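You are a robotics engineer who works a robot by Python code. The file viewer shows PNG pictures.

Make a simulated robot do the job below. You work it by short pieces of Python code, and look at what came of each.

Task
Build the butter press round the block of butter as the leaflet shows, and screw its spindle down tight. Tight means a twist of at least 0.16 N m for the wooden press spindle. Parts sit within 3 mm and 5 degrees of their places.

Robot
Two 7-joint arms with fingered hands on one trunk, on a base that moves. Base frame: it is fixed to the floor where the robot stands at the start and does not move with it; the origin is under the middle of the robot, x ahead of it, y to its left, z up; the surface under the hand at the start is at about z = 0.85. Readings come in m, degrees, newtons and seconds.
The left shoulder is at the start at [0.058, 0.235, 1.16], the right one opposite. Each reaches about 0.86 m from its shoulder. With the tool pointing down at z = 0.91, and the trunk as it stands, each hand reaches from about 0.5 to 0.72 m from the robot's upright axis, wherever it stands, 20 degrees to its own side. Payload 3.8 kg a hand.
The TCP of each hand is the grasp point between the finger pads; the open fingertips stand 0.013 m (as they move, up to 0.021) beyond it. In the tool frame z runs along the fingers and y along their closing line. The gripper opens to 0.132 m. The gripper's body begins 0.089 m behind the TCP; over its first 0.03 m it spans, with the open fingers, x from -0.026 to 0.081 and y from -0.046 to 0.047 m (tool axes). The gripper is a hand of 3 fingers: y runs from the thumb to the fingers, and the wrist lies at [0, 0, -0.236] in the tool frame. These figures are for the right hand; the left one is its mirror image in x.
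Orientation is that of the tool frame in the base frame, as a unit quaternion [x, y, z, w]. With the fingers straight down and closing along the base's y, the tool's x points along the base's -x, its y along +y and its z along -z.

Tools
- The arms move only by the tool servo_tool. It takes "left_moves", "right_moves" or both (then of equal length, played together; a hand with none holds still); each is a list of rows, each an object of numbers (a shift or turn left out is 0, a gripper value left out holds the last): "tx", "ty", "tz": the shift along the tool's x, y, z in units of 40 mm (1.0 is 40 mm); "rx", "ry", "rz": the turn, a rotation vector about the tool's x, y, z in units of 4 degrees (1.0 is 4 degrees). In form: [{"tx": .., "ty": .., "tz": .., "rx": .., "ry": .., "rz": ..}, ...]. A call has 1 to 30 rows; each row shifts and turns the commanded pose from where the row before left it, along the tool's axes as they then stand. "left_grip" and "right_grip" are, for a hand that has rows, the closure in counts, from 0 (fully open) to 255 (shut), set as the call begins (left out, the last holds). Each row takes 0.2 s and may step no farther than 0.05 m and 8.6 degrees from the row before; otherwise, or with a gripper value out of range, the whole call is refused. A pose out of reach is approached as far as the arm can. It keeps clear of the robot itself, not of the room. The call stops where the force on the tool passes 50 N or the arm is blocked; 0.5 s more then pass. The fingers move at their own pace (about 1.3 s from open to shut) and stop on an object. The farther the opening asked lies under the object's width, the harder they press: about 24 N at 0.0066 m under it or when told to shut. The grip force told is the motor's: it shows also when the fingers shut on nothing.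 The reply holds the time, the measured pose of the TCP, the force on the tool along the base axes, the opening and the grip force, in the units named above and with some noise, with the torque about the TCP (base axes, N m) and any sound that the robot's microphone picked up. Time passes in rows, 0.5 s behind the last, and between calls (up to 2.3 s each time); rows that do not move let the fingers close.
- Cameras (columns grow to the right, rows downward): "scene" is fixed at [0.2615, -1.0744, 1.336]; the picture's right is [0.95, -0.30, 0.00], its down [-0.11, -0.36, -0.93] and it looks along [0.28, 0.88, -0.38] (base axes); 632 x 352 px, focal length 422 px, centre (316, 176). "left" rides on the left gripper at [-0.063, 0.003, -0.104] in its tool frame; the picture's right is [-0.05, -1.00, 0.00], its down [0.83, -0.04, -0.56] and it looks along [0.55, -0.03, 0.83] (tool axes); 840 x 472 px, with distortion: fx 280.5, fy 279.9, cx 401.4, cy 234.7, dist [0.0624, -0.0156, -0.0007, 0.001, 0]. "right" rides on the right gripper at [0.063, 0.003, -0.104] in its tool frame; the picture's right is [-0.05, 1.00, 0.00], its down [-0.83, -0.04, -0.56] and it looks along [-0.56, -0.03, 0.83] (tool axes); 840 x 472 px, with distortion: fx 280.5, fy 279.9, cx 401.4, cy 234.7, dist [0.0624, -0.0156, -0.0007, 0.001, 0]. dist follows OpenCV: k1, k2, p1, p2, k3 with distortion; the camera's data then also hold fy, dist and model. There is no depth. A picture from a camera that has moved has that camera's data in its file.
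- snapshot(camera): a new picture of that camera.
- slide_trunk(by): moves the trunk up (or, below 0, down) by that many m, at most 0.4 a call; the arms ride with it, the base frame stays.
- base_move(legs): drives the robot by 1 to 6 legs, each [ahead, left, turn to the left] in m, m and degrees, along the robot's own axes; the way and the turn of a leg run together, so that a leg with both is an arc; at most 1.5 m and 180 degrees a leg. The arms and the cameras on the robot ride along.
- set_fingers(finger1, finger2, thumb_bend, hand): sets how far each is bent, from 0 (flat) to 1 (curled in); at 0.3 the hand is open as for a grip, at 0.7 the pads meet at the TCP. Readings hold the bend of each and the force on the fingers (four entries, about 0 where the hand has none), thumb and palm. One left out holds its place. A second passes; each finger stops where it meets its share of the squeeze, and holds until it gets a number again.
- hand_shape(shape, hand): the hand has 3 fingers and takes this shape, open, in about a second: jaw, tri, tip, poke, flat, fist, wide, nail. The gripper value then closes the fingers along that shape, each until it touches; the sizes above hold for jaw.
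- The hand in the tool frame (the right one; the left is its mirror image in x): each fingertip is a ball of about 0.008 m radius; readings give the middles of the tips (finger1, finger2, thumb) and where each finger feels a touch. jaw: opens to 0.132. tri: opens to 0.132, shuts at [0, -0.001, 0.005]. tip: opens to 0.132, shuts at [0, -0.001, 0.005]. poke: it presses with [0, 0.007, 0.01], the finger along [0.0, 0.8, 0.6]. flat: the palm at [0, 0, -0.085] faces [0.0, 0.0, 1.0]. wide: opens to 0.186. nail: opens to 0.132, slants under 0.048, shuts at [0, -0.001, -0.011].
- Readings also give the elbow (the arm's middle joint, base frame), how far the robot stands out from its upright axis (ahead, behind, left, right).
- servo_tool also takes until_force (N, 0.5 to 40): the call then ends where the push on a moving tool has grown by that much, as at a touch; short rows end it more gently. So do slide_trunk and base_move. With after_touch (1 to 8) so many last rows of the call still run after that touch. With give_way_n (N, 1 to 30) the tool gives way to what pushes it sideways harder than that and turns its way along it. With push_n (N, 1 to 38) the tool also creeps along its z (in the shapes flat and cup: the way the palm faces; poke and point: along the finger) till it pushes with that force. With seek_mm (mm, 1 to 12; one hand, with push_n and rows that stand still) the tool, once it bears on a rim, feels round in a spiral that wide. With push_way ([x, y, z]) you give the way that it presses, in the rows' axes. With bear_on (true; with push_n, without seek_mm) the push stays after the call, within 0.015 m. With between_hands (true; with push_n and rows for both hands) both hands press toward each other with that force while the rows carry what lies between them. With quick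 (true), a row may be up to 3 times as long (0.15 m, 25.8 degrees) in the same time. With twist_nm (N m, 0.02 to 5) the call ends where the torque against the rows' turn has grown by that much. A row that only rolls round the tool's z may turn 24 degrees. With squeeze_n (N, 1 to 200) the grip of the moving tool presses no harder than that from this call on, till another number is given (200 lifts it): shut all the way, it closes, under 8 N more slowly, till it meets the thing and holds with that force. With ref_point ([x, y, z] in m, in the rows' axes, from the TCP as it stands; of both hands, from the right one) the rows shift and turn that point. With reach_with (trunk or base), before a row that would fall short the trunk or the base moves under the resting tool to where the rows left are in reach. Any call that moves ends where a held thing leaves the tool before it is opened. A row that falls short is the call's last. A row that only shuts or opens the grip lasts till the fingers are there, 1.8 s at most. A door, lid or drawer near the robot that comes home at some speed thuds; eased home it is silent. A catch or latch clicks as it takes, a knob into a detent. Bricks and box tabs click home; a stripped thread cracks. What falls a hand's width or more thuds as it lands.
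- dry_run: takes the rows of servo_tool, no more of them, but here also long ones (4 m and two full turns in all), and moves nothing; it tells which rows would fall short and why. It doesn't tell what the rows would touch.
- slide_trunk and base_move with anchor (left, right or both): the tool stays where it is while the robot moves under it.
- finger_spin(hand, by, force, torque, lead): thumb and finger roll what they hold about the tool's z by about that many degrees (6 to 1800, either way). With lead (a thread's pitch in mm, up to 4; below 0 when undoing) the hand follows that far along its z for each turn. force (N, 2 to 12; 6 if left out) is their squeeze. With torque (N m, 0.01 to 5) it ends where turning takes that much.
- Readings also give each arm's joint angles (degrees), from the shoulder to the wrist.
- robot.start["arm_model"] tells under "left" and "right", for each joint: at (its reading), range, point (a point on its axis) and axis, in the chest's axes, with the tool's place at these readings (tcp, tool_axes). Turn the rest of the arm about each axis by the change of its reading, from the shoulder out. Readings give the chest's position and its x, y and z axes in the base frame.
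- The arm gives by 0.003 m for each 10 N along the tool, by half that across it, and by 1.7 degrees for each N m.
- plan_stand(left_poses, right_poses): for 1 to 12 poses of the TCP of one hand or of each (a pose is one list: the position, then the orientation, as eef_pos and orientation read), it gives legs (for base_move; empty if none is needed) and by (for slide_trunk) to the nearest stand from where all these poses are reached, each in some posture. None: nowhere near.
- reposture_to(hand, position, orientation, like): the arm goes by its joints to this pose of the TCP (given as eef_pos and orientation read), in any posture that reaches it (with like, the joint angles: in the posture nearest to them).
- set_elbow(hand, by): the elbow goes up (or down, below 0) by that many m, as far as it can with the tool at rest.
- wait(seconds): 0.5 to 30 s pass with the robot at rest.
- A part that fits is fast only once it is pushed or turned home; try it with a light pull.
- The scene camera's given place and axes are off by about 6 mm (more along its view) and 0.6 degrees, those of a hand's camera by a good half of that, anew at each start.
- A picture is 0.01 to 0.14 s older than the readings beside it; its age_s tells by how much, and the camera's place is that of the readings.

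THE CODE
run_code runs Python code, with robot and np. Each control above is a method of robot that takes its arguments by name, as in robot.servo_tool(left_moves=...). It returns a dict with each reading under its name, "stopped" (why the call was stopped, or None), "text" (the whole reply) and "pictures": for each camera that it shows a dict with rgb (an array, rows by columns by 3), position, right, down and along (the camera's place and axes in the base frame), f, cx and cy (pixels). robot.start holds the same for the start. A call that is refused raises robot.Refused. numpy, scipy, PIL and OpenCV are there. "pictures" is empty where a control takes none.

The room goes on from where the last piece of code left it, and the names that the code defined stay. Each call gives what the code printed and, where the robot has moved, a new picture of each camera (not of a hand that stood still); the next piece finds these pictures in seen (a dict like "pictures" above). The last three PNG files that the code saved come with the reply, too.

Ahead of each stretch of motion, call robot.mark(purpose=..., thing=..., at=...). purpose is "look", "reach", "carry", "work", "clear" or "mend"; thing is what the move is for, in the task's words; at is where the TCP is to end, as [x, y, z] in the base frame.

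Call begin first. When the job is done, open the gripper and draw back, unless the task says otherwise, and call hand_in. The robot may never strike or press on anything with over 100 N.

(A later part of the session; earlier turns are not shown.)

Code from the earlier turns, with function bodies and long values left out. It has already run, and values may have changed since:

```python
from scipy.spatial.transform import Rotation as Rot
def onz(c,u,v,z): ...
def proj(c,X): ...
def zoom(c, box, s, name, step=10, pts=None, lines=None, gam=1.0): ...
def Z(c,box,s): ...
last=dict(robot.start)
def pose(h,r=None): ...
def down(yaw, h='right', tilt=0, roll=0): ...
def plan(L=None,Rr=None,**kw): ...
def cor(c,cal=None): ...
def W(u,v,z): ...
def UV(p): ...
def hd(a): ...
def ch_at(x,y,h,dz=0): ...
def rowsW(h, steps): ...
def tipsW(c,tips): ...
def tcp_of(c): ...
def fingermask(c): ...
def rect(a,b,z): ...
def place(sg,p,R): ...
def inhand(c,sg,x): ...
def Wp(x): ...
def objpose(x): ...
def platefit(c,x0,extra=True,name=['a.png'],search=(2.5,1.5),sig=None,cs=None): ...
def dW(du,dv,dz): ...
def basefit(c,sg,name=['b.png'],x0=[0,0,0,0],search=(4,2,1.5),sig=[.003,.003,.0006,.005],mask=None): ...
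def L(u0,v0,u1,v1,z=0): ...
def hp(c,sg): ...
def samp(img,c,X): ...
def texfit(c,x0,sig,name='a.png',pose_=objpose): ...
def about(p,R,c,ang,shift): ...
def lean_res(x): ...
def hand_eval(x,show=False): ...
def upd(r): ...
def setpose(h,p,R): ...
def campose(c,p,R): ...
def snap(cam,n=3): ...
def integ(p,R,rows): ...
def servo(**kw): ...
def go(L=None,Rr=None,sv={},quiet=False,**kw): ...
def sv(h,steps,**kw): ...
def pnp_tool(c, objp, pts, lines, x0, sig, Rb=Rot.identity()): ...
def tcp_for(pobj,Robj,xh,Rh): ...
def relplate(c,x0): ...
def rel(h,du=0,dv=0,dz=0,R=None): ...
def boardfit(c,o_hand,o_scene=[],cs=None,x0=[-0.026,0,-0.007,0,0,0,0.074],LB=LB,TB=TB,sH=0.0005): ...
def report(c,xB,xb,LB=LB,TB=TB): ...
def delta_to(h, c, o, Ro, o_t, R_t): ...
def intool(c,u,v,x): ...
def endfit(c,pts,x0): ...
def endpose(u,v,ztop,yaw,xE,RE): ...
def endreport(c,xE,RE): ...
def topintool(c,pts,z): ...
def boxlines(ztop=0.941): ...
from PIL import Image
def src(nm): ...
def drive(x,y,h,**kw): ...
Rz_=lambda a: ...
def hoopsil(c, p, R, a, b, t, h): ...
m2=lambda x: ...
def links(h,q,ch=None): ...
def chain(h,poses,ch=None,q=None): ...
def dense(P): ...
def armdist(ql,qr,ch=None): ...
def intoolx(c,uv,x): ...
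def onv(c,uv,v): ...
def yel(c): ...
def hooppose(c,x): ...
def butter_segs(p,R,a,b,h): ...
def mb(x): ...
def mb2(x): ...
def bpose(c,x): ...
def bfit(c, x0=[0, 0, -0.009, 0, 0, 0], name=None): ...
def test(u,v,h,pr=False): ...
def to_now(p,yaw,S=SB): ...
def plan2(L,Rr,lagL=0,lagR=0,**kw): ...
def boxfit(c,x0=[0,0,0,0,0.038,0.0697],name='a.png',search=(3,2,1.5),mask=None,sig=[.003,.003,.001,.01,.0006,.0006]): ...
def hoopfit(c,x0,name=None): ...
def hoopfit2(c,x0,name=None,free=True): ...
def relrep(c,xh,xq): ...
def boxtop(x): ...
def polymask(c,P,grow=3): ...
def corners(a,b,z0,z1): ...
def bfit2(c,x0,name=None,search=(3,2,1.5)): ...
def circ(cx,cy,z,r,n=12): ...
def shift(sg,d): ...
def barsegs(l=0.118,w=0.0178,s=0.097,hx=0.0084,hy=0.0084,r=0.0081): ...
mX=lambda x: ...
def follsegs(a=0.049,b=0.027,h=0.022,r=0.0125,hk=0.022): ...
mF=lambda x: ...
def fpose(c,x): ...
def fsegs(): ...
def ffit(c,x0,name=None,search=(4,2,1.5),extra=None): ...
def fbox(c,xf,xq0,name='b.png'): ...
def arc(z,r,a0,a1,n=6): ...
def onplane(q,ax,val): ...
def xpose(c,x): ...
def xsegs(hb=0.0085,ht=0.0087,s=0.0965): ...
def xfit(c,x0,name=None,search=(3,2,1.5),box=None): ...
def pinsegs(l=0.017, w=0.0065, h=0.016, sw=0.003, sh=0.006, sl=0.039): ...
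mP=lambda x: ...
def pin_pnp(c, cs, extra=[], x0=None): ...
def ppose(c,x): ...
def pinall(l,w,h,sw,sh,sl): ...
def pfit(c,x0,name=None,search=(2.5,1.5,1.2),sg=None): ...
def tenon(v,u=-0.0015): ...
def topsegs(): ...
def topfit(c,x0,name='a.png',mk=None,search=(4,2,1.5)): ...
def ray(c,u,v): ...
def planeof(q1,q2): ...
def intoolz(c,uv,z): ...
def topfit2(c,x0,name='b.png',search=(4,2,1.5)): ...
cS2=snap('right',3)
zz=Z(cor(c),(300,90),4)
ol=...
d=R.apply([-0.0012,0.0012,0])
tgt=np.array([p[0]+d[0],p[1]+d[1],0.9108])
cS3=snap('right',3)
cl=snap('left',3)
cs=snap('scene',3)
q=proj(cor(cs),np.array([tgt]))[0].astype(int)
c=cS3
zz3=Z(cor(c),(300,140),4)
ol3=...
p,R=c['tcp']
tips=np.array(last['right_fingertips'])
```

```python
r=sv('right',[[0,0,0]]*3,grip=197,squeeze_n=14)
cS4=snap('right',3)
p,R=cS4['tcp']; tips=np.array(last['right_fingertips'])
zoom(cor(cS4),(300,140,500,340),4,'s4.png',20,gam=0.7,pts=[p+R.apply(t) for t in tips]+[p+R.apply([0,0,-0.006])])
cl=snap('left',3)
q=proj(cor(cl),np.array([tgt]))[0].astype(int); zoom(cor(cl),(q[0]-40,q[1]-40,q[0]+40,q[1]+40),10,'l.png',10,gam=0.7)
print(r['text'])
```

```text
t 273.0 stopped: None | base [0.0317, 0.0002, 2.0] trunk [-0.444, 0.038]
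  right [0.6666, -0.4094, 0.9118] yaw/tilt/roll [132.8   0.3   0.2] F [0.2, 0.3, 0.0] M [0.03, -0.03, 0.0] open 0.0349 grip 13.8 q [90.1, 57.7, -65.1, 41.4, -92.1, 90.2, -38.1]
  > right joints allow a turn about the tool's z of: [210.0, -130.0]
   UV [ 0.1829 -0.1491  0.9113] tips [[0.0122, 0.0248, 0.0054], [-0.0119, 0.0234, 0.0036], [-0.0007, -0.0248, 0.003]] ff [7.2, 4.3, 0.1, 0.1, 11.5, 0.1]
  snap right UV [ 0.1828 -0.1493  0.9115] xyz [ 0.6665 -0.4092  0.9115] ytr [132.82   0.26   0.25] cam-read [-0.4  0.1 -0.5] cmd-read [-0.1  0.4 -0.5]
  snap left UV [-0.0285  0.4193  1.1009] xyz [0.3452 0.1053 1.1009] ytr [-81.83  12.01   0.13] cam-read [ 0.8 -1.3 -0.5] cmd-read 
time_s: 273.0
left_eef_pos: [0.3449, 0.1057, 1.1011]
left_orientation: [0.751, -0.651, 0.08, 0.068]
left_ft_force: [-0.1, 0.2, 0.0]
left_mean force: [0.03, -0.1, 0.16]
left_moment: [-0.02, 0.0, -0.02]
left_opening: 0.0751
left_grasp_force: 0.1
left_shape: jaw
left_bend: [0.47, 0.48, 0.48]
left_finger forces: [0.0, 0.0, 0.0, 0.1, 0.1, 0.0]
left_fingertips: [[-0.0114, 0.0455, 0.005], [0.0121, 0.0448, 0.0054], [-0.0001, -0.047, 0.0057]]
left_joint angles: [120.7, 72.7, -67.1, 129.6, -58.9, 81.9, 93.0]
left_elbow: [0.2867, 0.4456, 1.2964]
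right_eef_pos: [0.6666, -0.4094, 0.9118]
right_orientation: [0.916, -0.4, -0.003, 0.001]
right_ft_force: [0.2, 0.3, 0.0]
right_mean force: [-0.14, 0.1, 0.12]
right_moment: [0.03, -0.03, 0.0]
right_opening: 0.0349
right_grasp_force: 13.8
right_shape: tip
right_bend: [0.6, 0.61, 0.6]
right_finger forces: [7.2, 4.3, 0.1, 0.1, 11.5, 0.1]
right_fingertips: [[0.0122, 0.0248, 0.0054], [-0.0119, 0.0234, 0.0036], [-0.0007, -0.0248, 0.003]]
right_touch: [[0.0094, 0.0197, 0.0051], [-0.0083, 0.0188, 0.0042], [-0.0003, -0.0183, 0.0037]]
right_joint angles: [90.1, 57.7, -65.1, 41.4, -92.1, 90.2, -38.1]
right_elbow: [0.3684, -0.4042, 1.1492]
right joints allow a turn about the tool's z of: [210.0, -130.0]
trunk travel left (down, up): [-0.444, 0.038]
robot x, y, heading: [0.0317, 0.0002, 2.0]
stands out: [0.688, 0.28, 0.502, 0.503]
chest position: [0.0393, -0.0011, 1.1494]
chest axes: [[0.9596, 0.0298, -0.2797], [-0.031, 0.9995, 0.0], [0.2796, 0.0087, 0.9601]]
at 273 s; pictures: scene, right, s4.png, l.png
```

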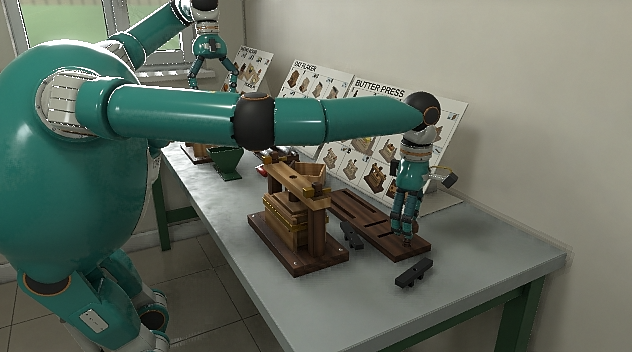

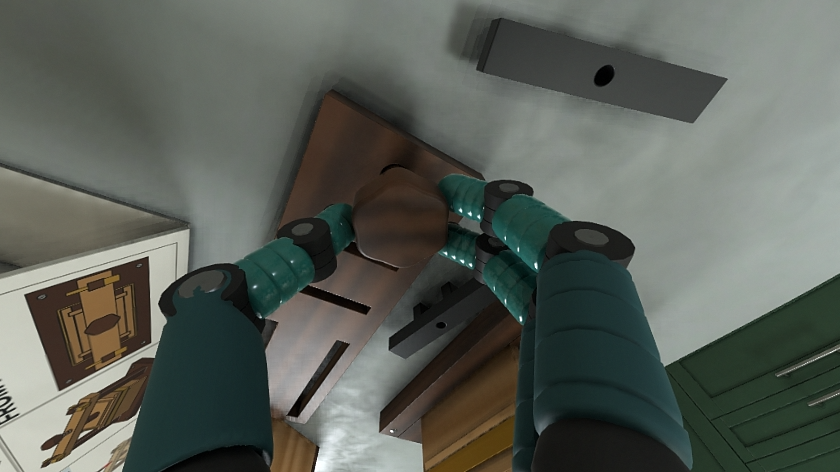

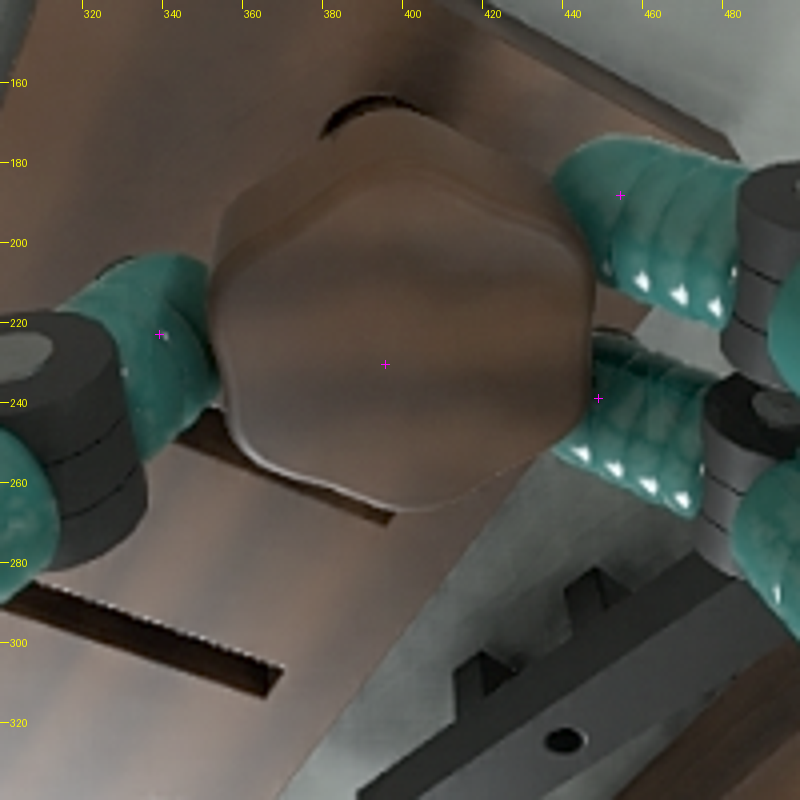

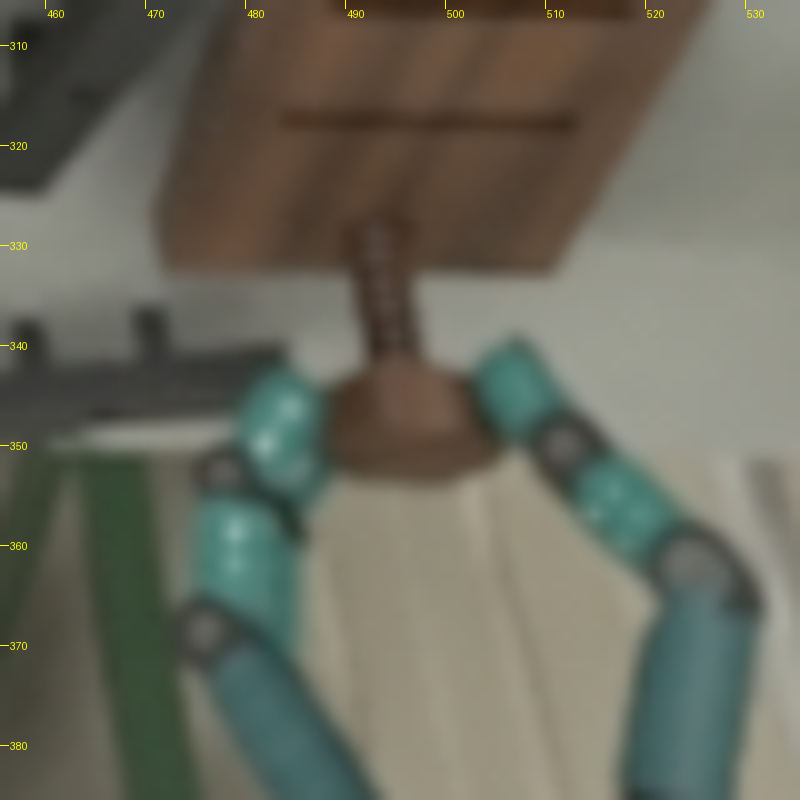

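```python
p,R=pose('right')
robot.mark(purpose='carry',thing='press spindle',at=list(map(float,W(0,0,1.065))))
r=sv('right',[[0,0,0.004],[0,0,0.006],[0,0,0.008],[0,0,0.01],[0,0,0.012],[0,0,0.012],[0,0,0.008]],until_force=8)
cS5=snap('right',3)
p,R=cS5['tcp']; tips=np.array(last['right_fingertips'])
zoom(cor(cS5),(300,120,500,320),4,'s5.png',20,gam=0.7,pts=[p+R.apply(t) for t in tips]+[p+R.apply([0,0,-0.006])])
cl5=snap('left',4); cs5=snap('scene',4)
axp=[p+R.apply([0,0,z]) for z in (-0.006,0.013,0.03,0.06)]
q=proj(cor(cl5),np.array([axp[1]]))[0].astype(int); zoom(cor(cl5),(q[0]-30,q[1]-30,q[0]+30,q[1]+30),14,'l.png',10,gam=0.7,pts=axp)
q=proj(cor(cs5),np.array([axp[1]]))[0].astype(int); zoom(cor(cs5),(q[0]-30,q[1]-30,q[0]+30,q[1]+30),14,'sc.png',10,gam=0.7,pts=axp)
print(r['right_touch'])
```

```text
t 275.9 stopped: None | base [0.0317, 0.0002, 2.0] trunk [-0.444, 0.038]
  right [0.667, -0.4093, 0.9711] yaw/tilt/roll [132.8   0.3   0.2] F [0.2, -0.1, -0.2] M [0.02, 0.0, 0.03] open 0.0345 grip 14.2 q [96.2, 58.5, -65.1, 39.4, -92.3, 96.2, -39.1]
  > right joints allow a turn about the tool's z of: [210.0, -130.0]
   UV [ 0.183  -0.1492  0.9712] tips [[0.0122, 0.0248, 0.0054], [-0.0119, 0.0234, 0.0036], [-0.0007, -0.0248, 0.003]] ff [7.2, 4.5, 0.0, 0.1, 11.5, 0.1]
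  snap right UV [ 0.1832 -0.1493  0.9714] xyz [ 0.6669 -0.4092  0.9714] ytr [132.88   0.29   0.23] cam-read [-0.   0.2  1. ] cmd-read [-0.3  0.2  0.1]
  snap left UV [-0.0285  0.4193  1.1008] xyz [0.3452 0.1053 1.1008] ytr [-81.83  12.02   0.13] cam-read [ 0.8 -1.3 -0.5] cmd-read 
[[0.0102, 0.0198, 0.0053], [-0.0077, 0.0186, 0.0042], [-0.0001, -0.0183, 0.004]]
at 276 s; pictures: scene, right, s5.png, l.png, sc.png
```

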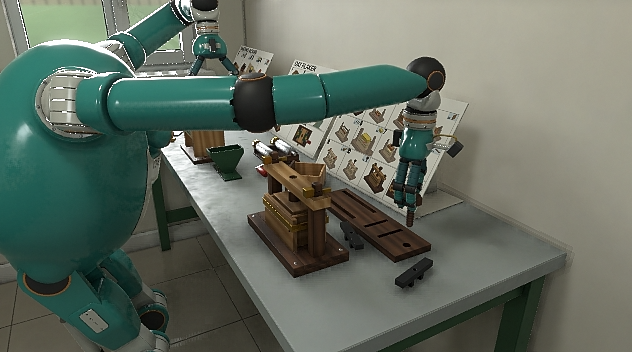

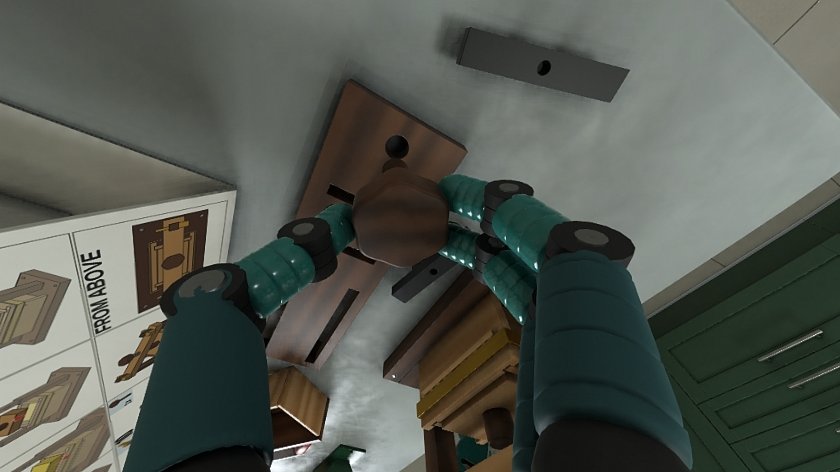

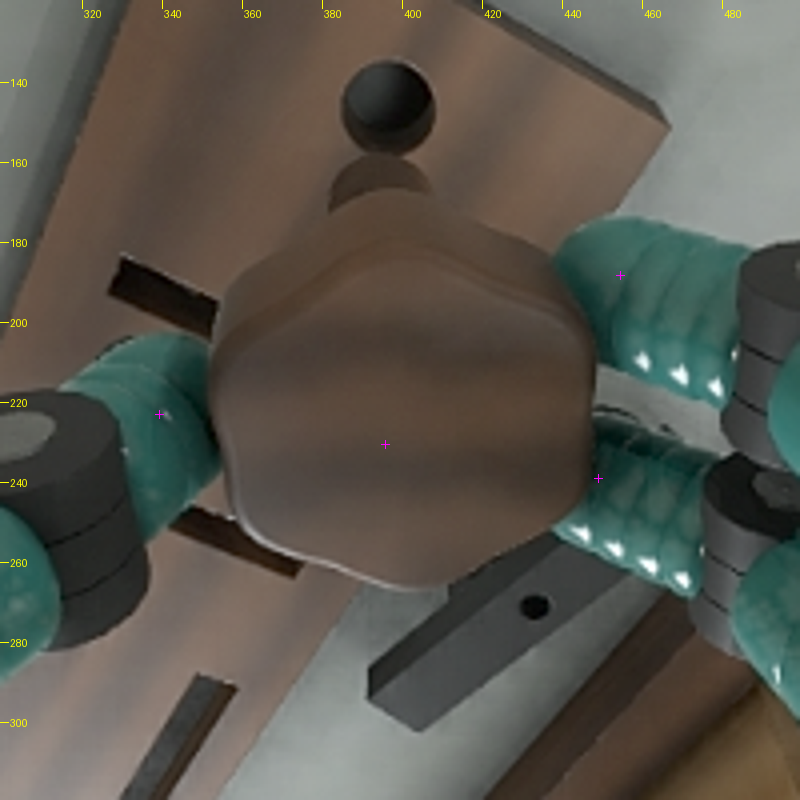

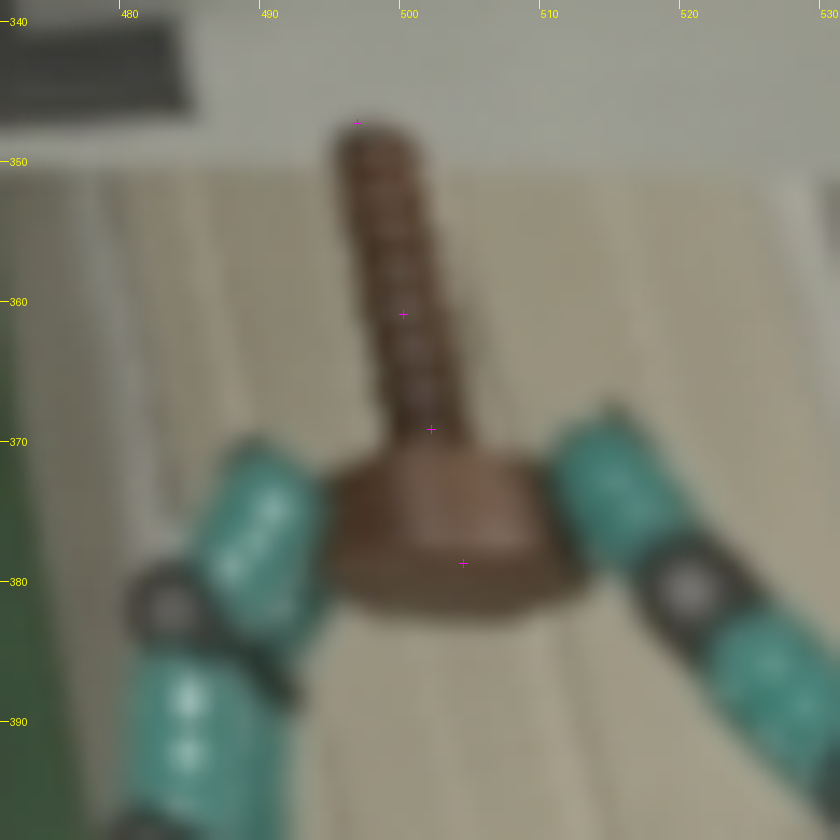

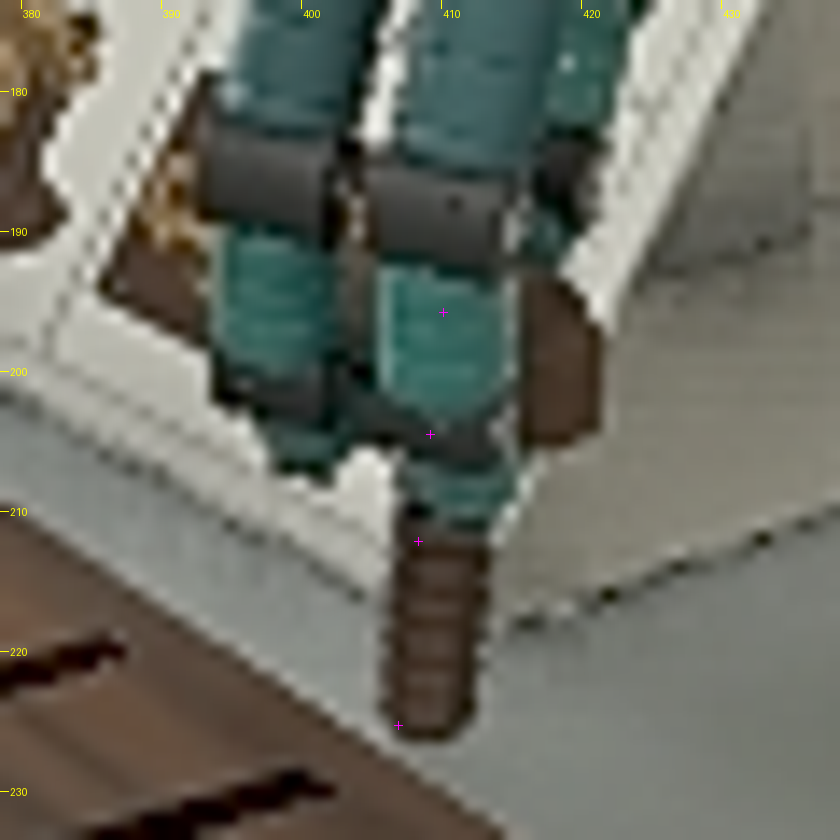

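```python
c=cS5
zoom(cor(c),(370,145,420,185),18,'s5.png',5,gam=0.6)
zoom(cor(c),(345,160,455,275),8,'s5b.png',10,gam=0.6)
```

```text
at 276 s; pictures: s5.png, s5b.png
```

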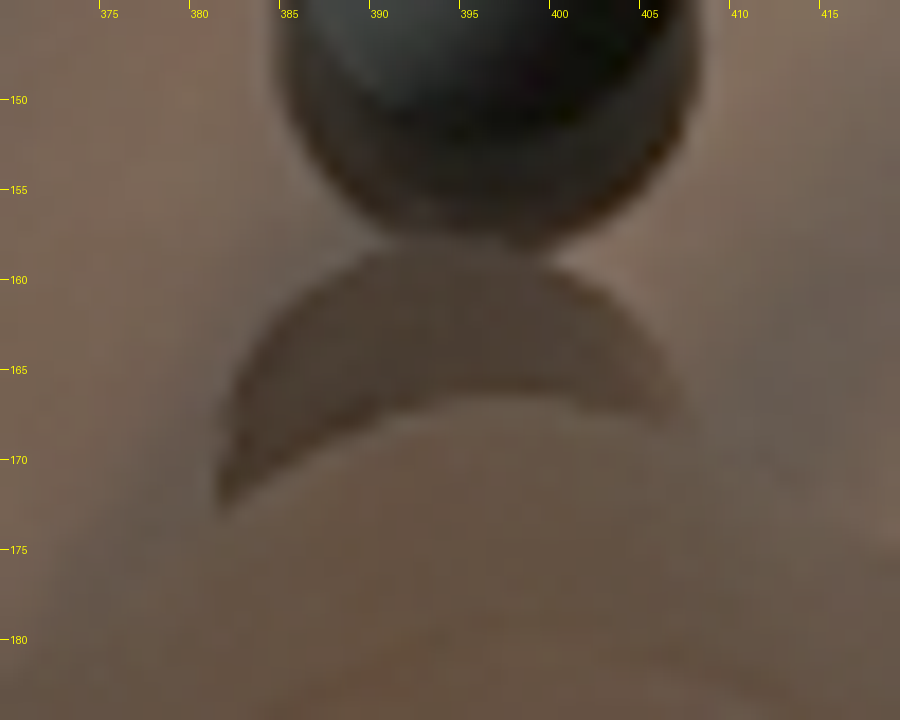

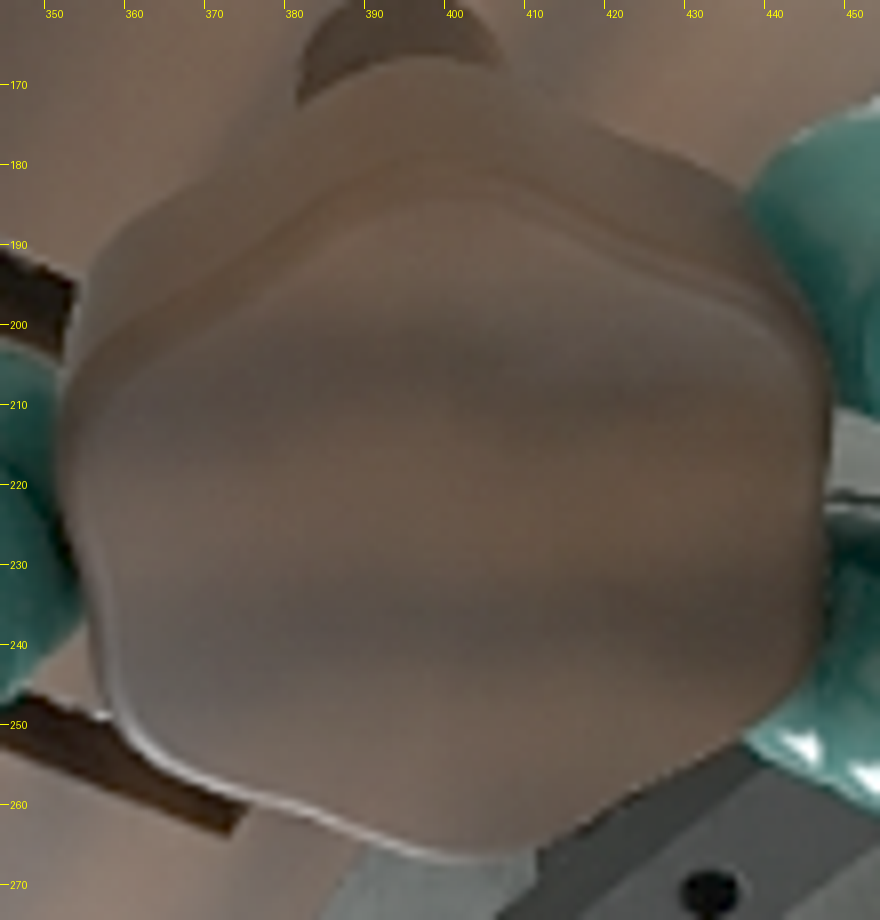

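```python
c=cS5
za=Z(cor(c),(370,145),18); zb=Z(cor(c),(345,160),8)
tiparc=[za(*p) for p in [(222,440),(232,390),(270,325),(320,280),(380,243),(450,235),(545,258),(610,295),(660,345),(685,395)]]
knob=[zb(*p) for p in [(440,153),(520,178),(620,232),(720,270),(790,305),(832,385),(826,500),(824,630),(795,700),(700,755),(590,815),(480,858),(390,843),(290,808),(180,778),(115,725),(88,620),(60,500),(62,400),(110,335),(230,275),(330,205)]]
def cfit(P):
    A=np.c_[2*P[:,0],2*P[:,1],np.ones(len(P))]; s=np.linalg.lstsq(A,(P[:,:2]**2).sum(1),rcond=None)[0]; return s[:2],np.sqrt(s[2]+s[0]**2+s[1]**2)
for z in (0.056,0.058,0.060):
    P=np.array([intoolz(c,uv[-2:],z) for uv in tiparc]); m,rr=cfit(P); print('tip',z,np.round(m*1000,2),round(rr*1000,2),'xmax',P[:,0].max()*1000)
for z in (-0.007,-0.0055,-0.004):
    P=np.array([intoolz(c,uv[-2:],z) for uv in knob]); m,rr=cfit(P); print('knob',z,np.round(m*1000,2),round(rr*1000,2))
    a=np.arctan2(P[:,1]-m[1],P[:,0]-m[0]); rad=np.hypot(*(P[:,:2]-m).T); s=np.linalg.lstsq(np.c_[np.ones(len(a)),np.cos(6*a),np.sin(6*a)],rad,rcond=None)[0]; print('   lobes',s*1000,np.degrees(np.arctan2(s[2],s[1]))/6)
# rack hole position for the reference
hole=[(387,60),(420,72),(436,108),(420,143),(387,155),(355,143),(342,108),(355,72)]
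zz5=Z(cor(c),(300,120),4)
P=np.array([UV(onz(cor(c),*zz5(*p)[-2:],0.865)) for p in hole]); print(cfit(P))
p,R=c['tcp']; print('hole in tool',R.inv().apply(W(*cfit(P)[0],0.865)-p))
```

```text
tip 0.056 [ 1.85 -1.34] 7.71 xmax 9.609044556888366
tip 0.058 [ 1.09 -1.42] 7.81 xmax 8.95122169014035
tip 0.06 [ 0.34 -1.51] 7.9 xmax 8.29339882339234
knob -0.007 [1.92 2.08] 19.6
   lobes [19.4601  1.0434 -0.1827] -1.655633576495777
knob -0.0055 [0.98 2.03] 19.91
   lobes [19.7686  1.0599 -0.1856] -1.655633576495781
knob -0.004 [0.03 1.98] 20.22
   lobes [20.0771  1.0764 -0.1885] -1.6556335764957837
(array([ 0.184 , -0.1494]), np.float64(0.008665349714806715))
hole in tool [ 0.001  -0.0011  0.1063]
at 276 s; pictures: none, as the robot has not moved
```

```python
TIP=np.array([0.0008,-0.00145,0.059]); KN=np.array([0.0010,0.0020,-0.0055])
AX=(TIP-KN)/np.linalg.norm(TIP-KN)
def Rcorr(ax):
    w=np.cross(ax,[0,0,1.]); return Rot.from_rotvec(w/np.linalg.norm(w)*np.arcsin(np.linalg.norm(w)))
print(Rcorr(AX).apply(AX))
def spose(u,v,ztip,yaw):
    R=down(yaw)*Rcorr(AX); return (W(u,v,ztip)-R.apply(TIP),R)
wp=[spose(0.150,-0.122,0.975,170),spose(0.075,-0.06,1.03,228),spose(0,0,1.022,281.6)]
rows,d=plan(Rr=wp,vmax=0.02,wmax=8)
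print(len(rows['right_moves']))
for p,R in d['right']: print(UV(p+R.apply(TIP)),end=' ')
print(robot.dry_run(right_moves=rows['right_moves'][:30])['text'])
```

```text
[-0. -0.  1.]
(p0, R0_, wps, vmax=0.04, wmax=7.5, n=None, ease=True, blend=0.0)
20
[ 0.181  -0.1464  0.9183] [ 0.1743 -0.1412  0.9303] [ 0.1669 -0.1354  0.9437] [ 0.1596 -0.1296  0.9571] [ 0.1524 -0.1239  0.9705] [ 0.1432 -0.1164  0.98  ] [ 0.1329 -0.108   0.9876] [ 0.1227 -0.0995  0.9951] [ 0.1124 -0.091   1.0027] [ 0.1021 -0.0824  1.0102] [ 0.0918 -0.0739  1.0178] [ 0.0814 -0.0653  1.0253] [ 0.0708 -0.0566  1.0295] [ 0.0597 -0.0477  1.0284] [ 0.0487 -0.0388  1.0272] [ 0.0375 -0.0298  1.026 ] [ 0.0264 -0.0209  1.0248] [ 0.0152 -0.012   1.0236] [ 0.0051 -0.004   1.0225] [0.    0.    1.022] every row is in reach
right fingertips at the last pose, as now bent (base frame): [[0.476, -0.285, 1.076], [0.479, -0.309, 1.076], [0.43, -0.307, 1.075]]
at 276 s; pictures: scene
```

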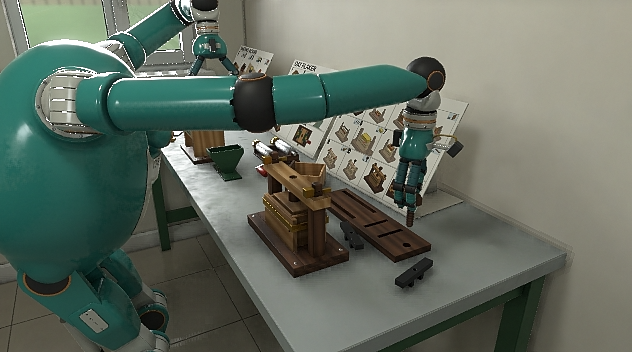

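```python
robot.mark(purpose='carry',thing='press spindle',at=list(map(float,spose(0,0,0.998,281.6)[0])))
r=go(Rr=wp,vmax=0.02,wmax=8)
print(r['right_fingertips'],r['right_finger forces'],r['right_touch'])
cS6=snap('right',4)
c=cS6; p,R=c['tcp']
zoom(cor(c),(360,125,430,195),13,'s6.png',5,gam=0.6,pts=[W(0.0082*np.cos(a),0.0082*np.sin(a),1.0) for a in np.arange(0,6.28,0.52)])
cl6=snap('left',4); cs6=snap('scene',4)
axp=[p+R.apply(KN+(TIP-KN)*t) for t in (0,0.3,0.6,1)]+[W(0,0,1.0)]
q=proj(cor(cl6),np.array([axp[3]]))[0].astype(int); zoom(cor(cl6),(q[0]-35,q[1]-30,q[0]+35,q[1]+55),11,'l.png',10,gam=0.7,pts=axp)
q=proj(cor(cs6),np.array([axp[3]]))[0].astype(int); zoom(cor(cs6),(q[0]-35,q[1]-45,q[0]+35,q[1]+25),13,'sc.png',10,gam=0.7,pts=axp)
```

```text
t 280.3 stopped: None | base [0.0317, 0.0002, 2.0] trunk [-0.444, 0.038]
  right [0.4528, -0.3027, 1.0784] yaw/tilt/roll [-78.    0.    3.4] F [0.2, -0.4, -0.4] M [0.0, -0.01, 0.01] open 0.0346 grip 13.8 q [91.9, 90.4, -50.0, 114.0, -72.6, 101.4, -140.5]
  > right joints allow a turn about the tool's z of: [310.0, -30.0]
[[0.0122, 0.0248, 0.0054], [-0.0119, 0.0234, 0.0036], [0.0001, -0.0234, 0.0032]] [7.2, 4.5, 0.0, 0.1, 11.4, 0.1] [[0.0097, 0.0203, 0.0051], [-0.0082, 0.018, 0.004], [0.0001, -0.0177, 0.004]]
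  snap right UV [-0.0049 -0.0021  1.0785] xyz [ 0.4531 -0.3027  1.0785] ytr [-78.07   0.07   3.39] cam-read [ 0.8 -0.1  0.2] cmd-read 
  snap left UV [-0.0285  0.4192  1.1009] xyz [0.3452 0.1053 1.1009] ytr [-81.83  12.02   0.13] cam-read [ 0.8 -1.3 -0.5] cmd-read
at 280 s; pictures: scene, right, s6.png, l.png, sc.png
```

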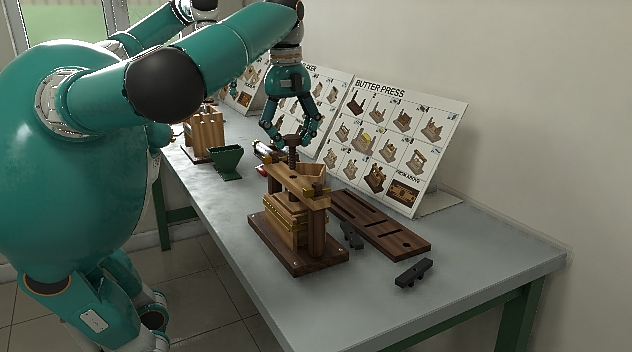

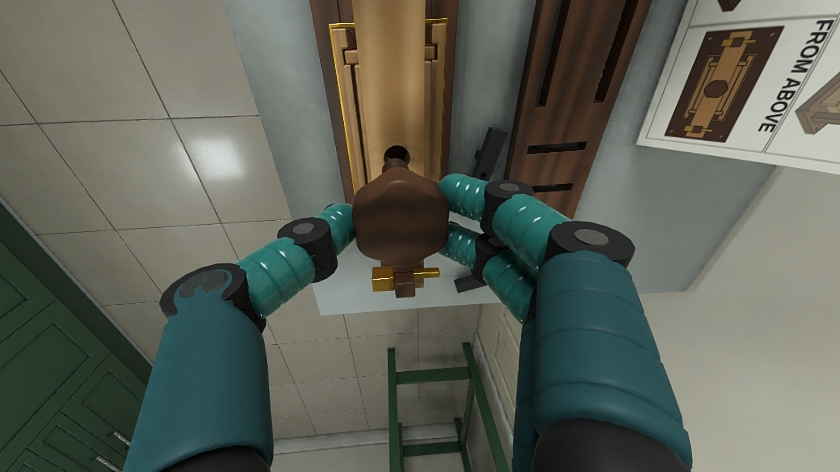

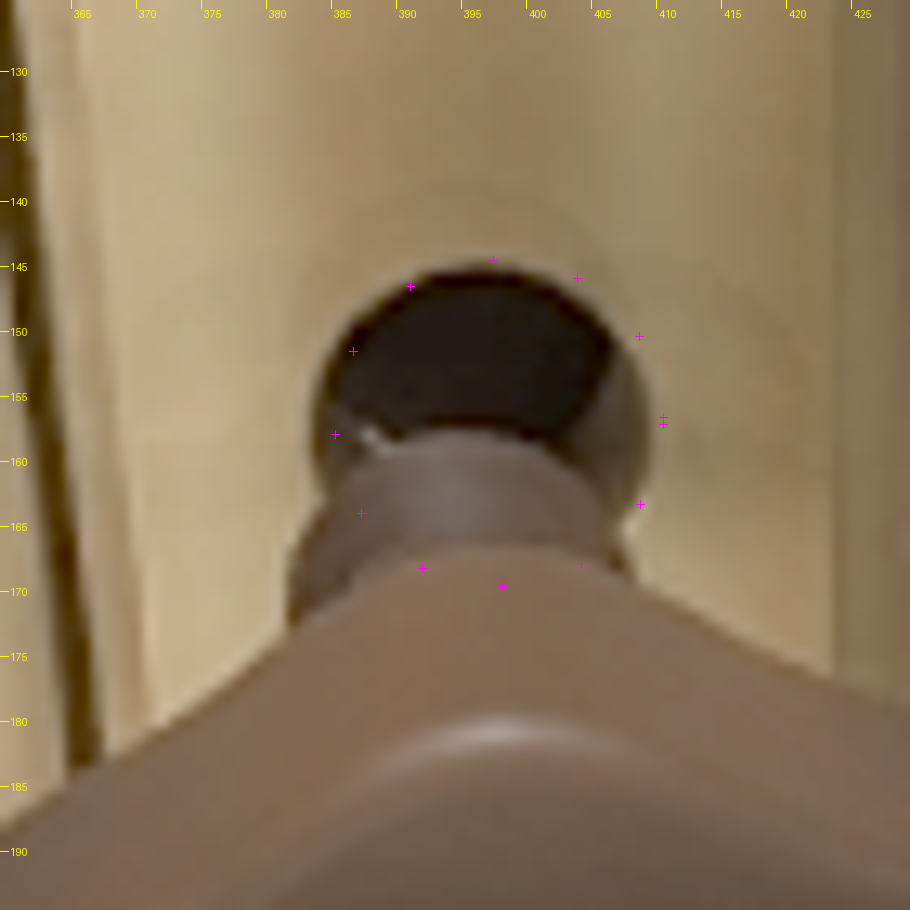

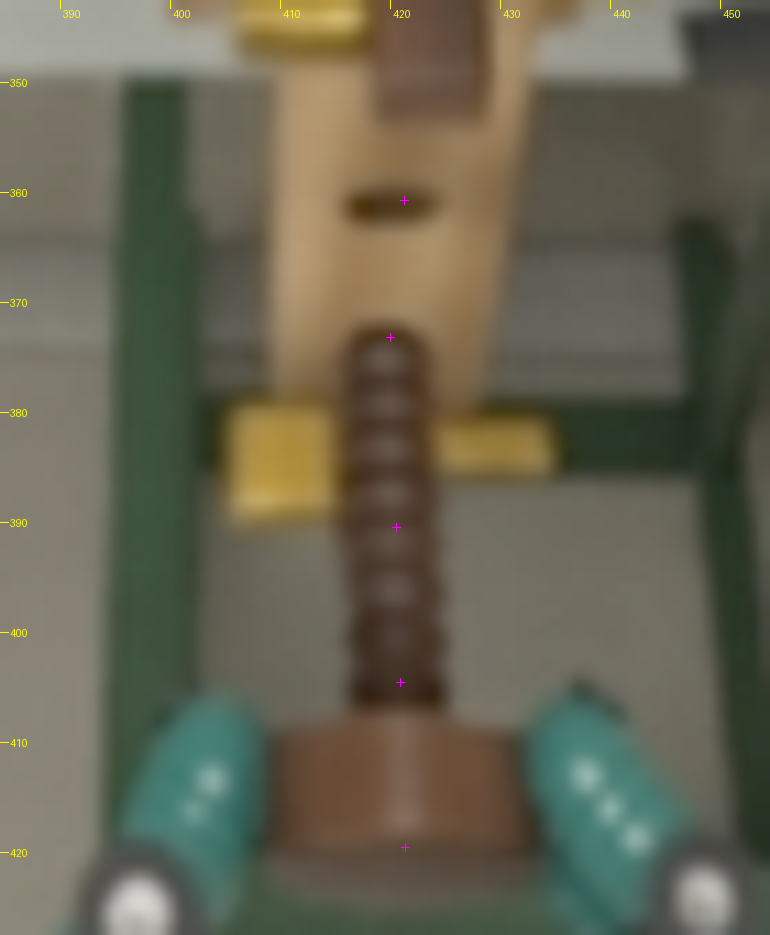

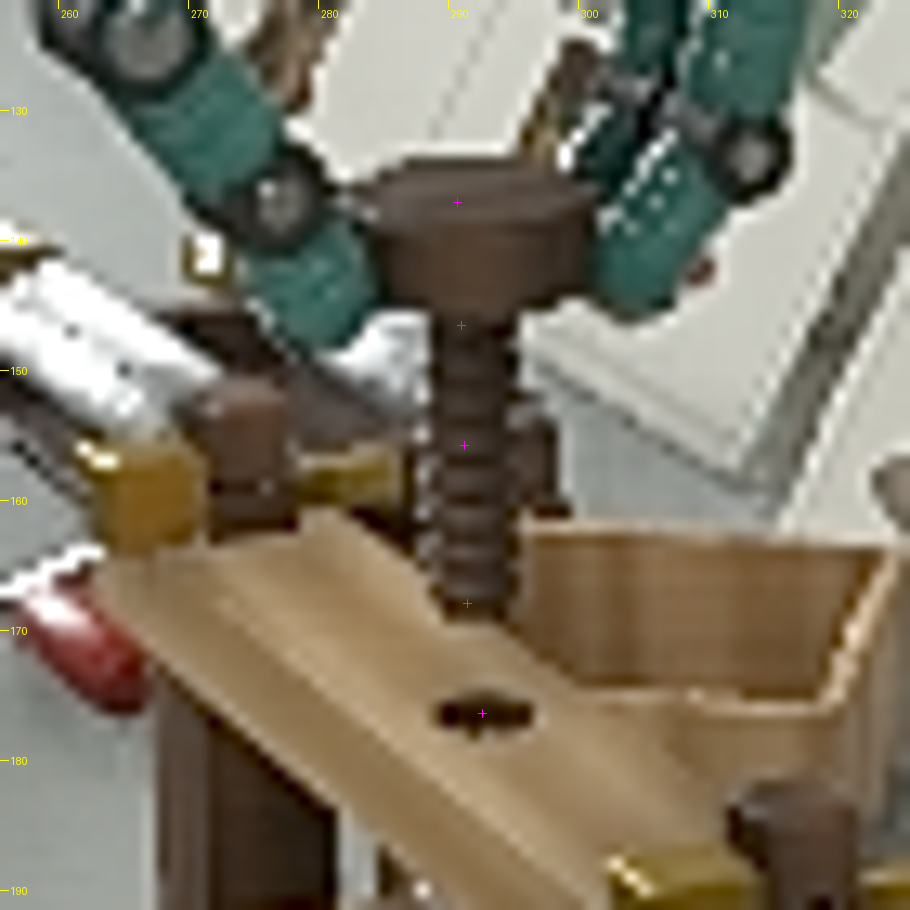

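```python
c=cS6; p,R=c['tcp']
za=Z(cor(c),(360,125),13)
harc=[za(*q) for q in [(322,490),(312,440),(317,390),(345,335),(400,288),(480,266),(560,288),(615,335),(645,390),(650,440),(640,490)]]
P=np.array([UV(onz(cor(c),*uv[-2:],1.000)) for uv in harc]); hm,hr=cfit(P); print('hole',hm,hr)
tarc=[za(*q) for q in [(287,600),(292,550),(325,500),(370,455),(450,430),(530,442),(580,478),(615,525),(635,575)]]
for z in (0.056,0.058,0.060):
    P=np.array([intoolz(c,uv[-2:],z) for uv in tarc]); m,rr=cfit(P); print('tip',z,np.round(m*1000,2),round(rr*1000,2),UV(p+R.apply([*m,z])))
print('model tip',UV(p+R.apply(TIP)),'knob',UV(p+R.apply(KN)))
# side cameras
zl=Z(cor(cl6),(proj(cor(cl6),np.array([axp[3]]))[0].astype(int)[0]-35,proj(cor(cl6),np.array([axp[3]]))[0].astype(int)[1]-30),11)
for nm,q in (('hole',(391,205)),('tip',(386,335)),('mid',(394,527)),('neck',(398,690)),('knob',(402,790))):
    o,d=ray(cor(cl6),*zl(*q)[-2:]); o2=UV(o); d2=UV(o+d)-o2; print('left',nm,o2+d2*(0-o2[1])/d2[1])
q0=proj(cor(cs6),np.array([axp[3]]))[0].astype(int); zs=Z(cor(cs6),(q0[0]-35,q0[1]-45),13)
for nm,q in (('hole',(484,713)),('tip',(476,603)),('mid',(474,445)),('neck',(474,330)),('knob',(477,205))):
    o,d=ray(cor(cs6),*zs(*q)[-2:]); o2=UV(o); d2=UV(o+d)-o2; print('scene',nm,o2+d2*(0-o2[1])/d2[1])
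```

```text
hole [-0.001  -0.0005] 0.008453581992612326
tip 0.056 [ 1.74 -1.3 ] 7.83 [-0.0029 -0.0004  1.0225]
tip 0.058 [ 0.98 -1.38] 7.93 [-0.0028 -0.0012  1.0205]
tip 0.06 [ 0.22 -1.47] 8.03 [-0.0028 -0.0019  1.0185]
model tip [-0.0028 -0.0014  1.0195] knob [-0.0032 -0.0011  1.0841]
left hole [-0.0021  0.      1.0008]
left tip [-0.0036  0.      1.0197]
left mid [-0.0033  0.      1.0456]
left neck [-0.0035  0.      1.0659]
left knob [-0.0035  0.      1.0777]
scene hole [0.0003 0.     1.    ]
scene tip [-0.0008  0.      1.0187]
scene mid [-0.0007  0.      1.0447]
scene neck [-0.0003  0.      1.0632]
scene knob [0.0005 0.     1.0829]
at 280 s; pictures: none, as the robot has not moved
```

```python
p,R=pose('right'); Rt=down(281.6)*Rcorr(AX)
tip_now=p+R.apply(TIP); tip_t=tip_now+dW(0.0018,0.0007,0); tip_t[2]=1.0035
r=go(Rr=[(tip_t-Rt.apply(TIP),Rt)],vmax=0.005,sv=dict(until_force=3))
cS7=snap('right',4)
c=cS7; p,R=c['tcp']
zoom(cor(c),(360,125,430,195),13,'s6.png',5,gam=0.6,pts=[W(0.0084*np.cos(a)-0.001,0.0084*np.sin(a)-0.0005,1.0) for a in np.arange(0,6.28,0.52)])
cl7=snap('left',4); cs7=snap('scene',4)
axp=[p+R.apply(KN+(TIP-KN)*t) for t in (0,0.3,0.6,1)]+[W(0,0,1.0)]
zoom(cor(cl7),(400,345,440,385),20,'l.png',10,gam=0.7)
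zoom(cor(cs7),(272,150,312,190),20,'sc.png',10,gam=0.7)
print(UV(p+R.apply(TIP)))
```

```text
t 281.8 stopped: None | base [0.0317, 0.0002, 2.0] trunk [-0.444, 0.038]
  right [0.454, -0.2999, 1.0626] yaw/tilt/roll [-78.7  -0.2   3. ] F [0.0, 0.5, -0.5] M [0.04, -0.02, -0.02] open 0.0346 grip 13.5 q [90.2, 89.9, -50.6, 114.7, -73.6, 99.7, -139.6]
  > right joints allow a turn about the tool's z of: [310.0, -30.0]
  snap right UV [-0.0034 -0.0002  1.0628] xyz [ 0.4541 -0.3006  1.0628] ytr [-78.75  -0.21   2.87] cam-read [-1.  -0.9  1.1] cmd-read [ 0.7 -1.4 -0.1]
  snap left UV [-0.0286  0.4192  1.1009] xyz [0.3451 0.1052 1.1009] ytr [-81.83  12.01   0.13] cam-read [ 0.7 -1.3 -0.5] cmd-read 
[-0.0019  0.0008  1.0038]
at 282 s; pictures: scene, right, s6.png, l.png, sc.png
```

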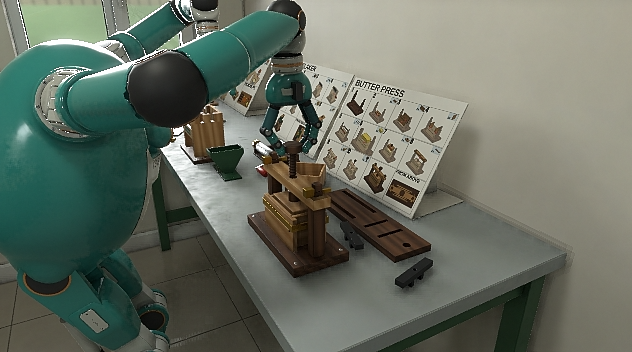

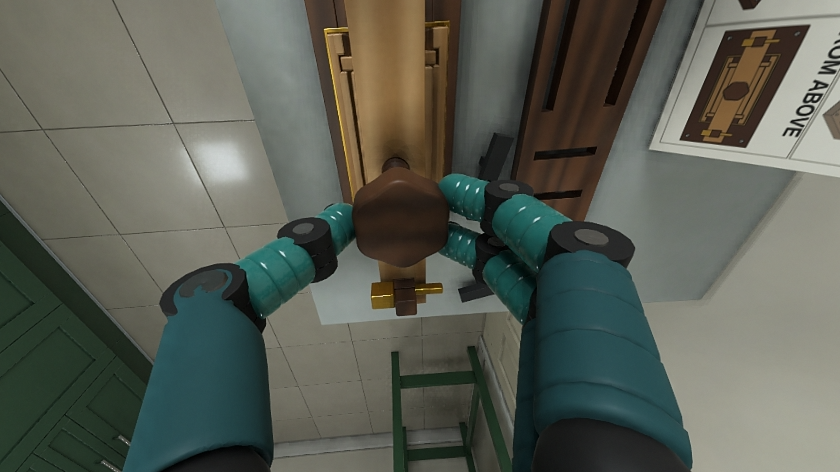

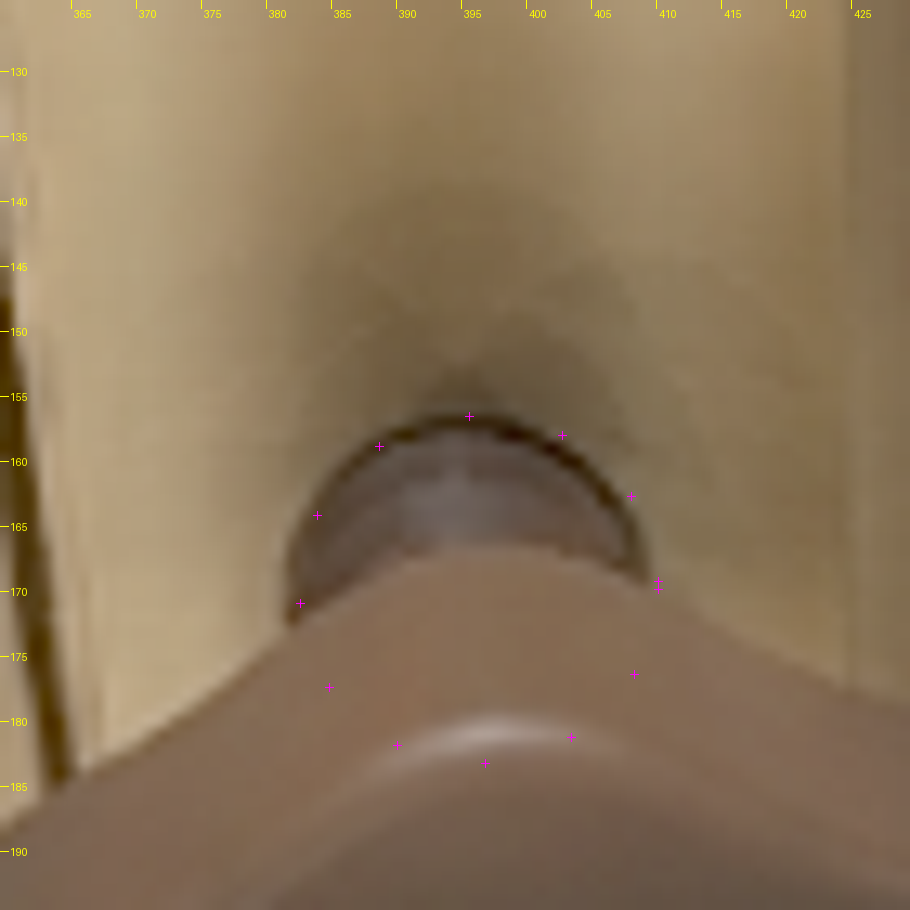

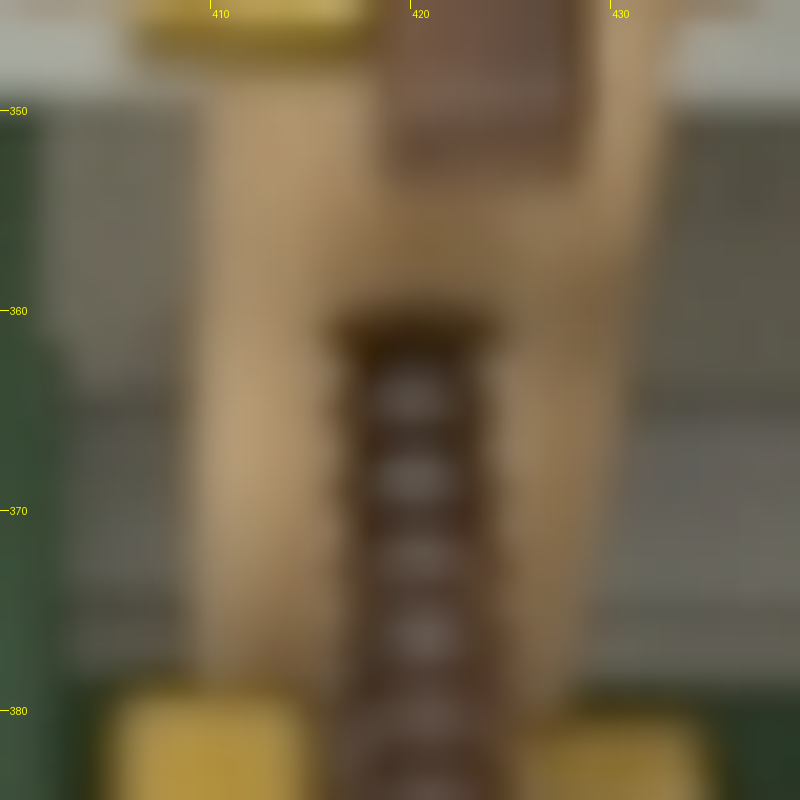

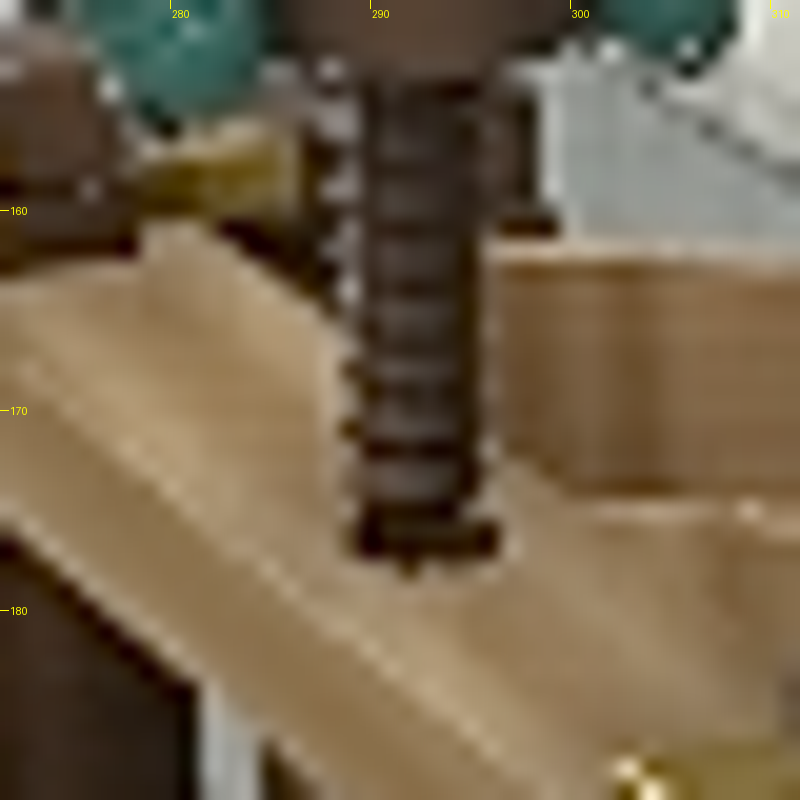

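```python
c=cS7; p,R=c['tcp']
za=Z(cor(c),(360,125),13)
harc=[za(*q) for q in [(288,560),(305,512),(340,465),(400,427),(470,413),(545,430),(600,468),(635,520),(648,570)]]
P=np.array([UV(onz(cor(c),*uv[-2:],1.000)) for uv in harc]); hm,hr=cfit(P); print('hole',hm,hr)
from scipy.optimize import least_squares
def cfix(P,r0): return least_squares(lambda m:np.hypot(*(P[:,:2]-m).T)-r0,P[:,:2].mean(0)-[0,0.004]).x
print('fixed r',cfix(P,0.00845))
for z in (0.055,0.056,0.058):
    P=np.array([intoolz(c,uv[-2:],z) for uv in tarc]); m,rr=cfit(P); print('tip',z,np.round(m*1000,2),round(rr*1000,2),UV(p+R.apply([*m,z])))
zl=Z(cor(cl7),(400,345),20); zs=Z(cor(cs7),(272,150),20)
for nm,cc,zf,q in (('l hole',cl7,zl,(413,325)),('l shaft',cl7,zl,(412,400)),('l shaft2',cl7,zl,(420,640)),('s hole',cs7,zs,(426,540)),('s shaft',cs7,zs,(417,470)),('s shaft2',cs7,zs,(420,250))):
    o,d=ray(cor(cc),*zf(*q)[-2:]); o2=UV(o); d2=UV(o+d)-o2; print(nm,o2+d2*(0-o2[1])/d2[1])
```

```text
hole [-0.0015 -0.0005] 0.00850841838172045
fixed r [-0.0015 -0.0004]
tip 0.055 [ 2.12 -1.26] 7.78 [-0.0019  0.0021  1.0078]
tip 0.056 [ 1.74 -1.3 ] 7.83 [-0.0019  0.0017  1.0068]
tip 0.058 [ 0.98 -1.38] 7.93 [-0.0019  0.0009  1.0048]
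l hole [-0.002   0.      1.0001]
l shaft [-0.0023  0.      1.0062]
l shaft2 [-0.0023  0.      1.0251]
s hole [0.0004 0.     0.9996]
s shaft [-0.0004  0.      1.0075]
s shaft2 [0.0003 0.     1.0311]
at 282 s; pictures: none, as the robot has not moved
```

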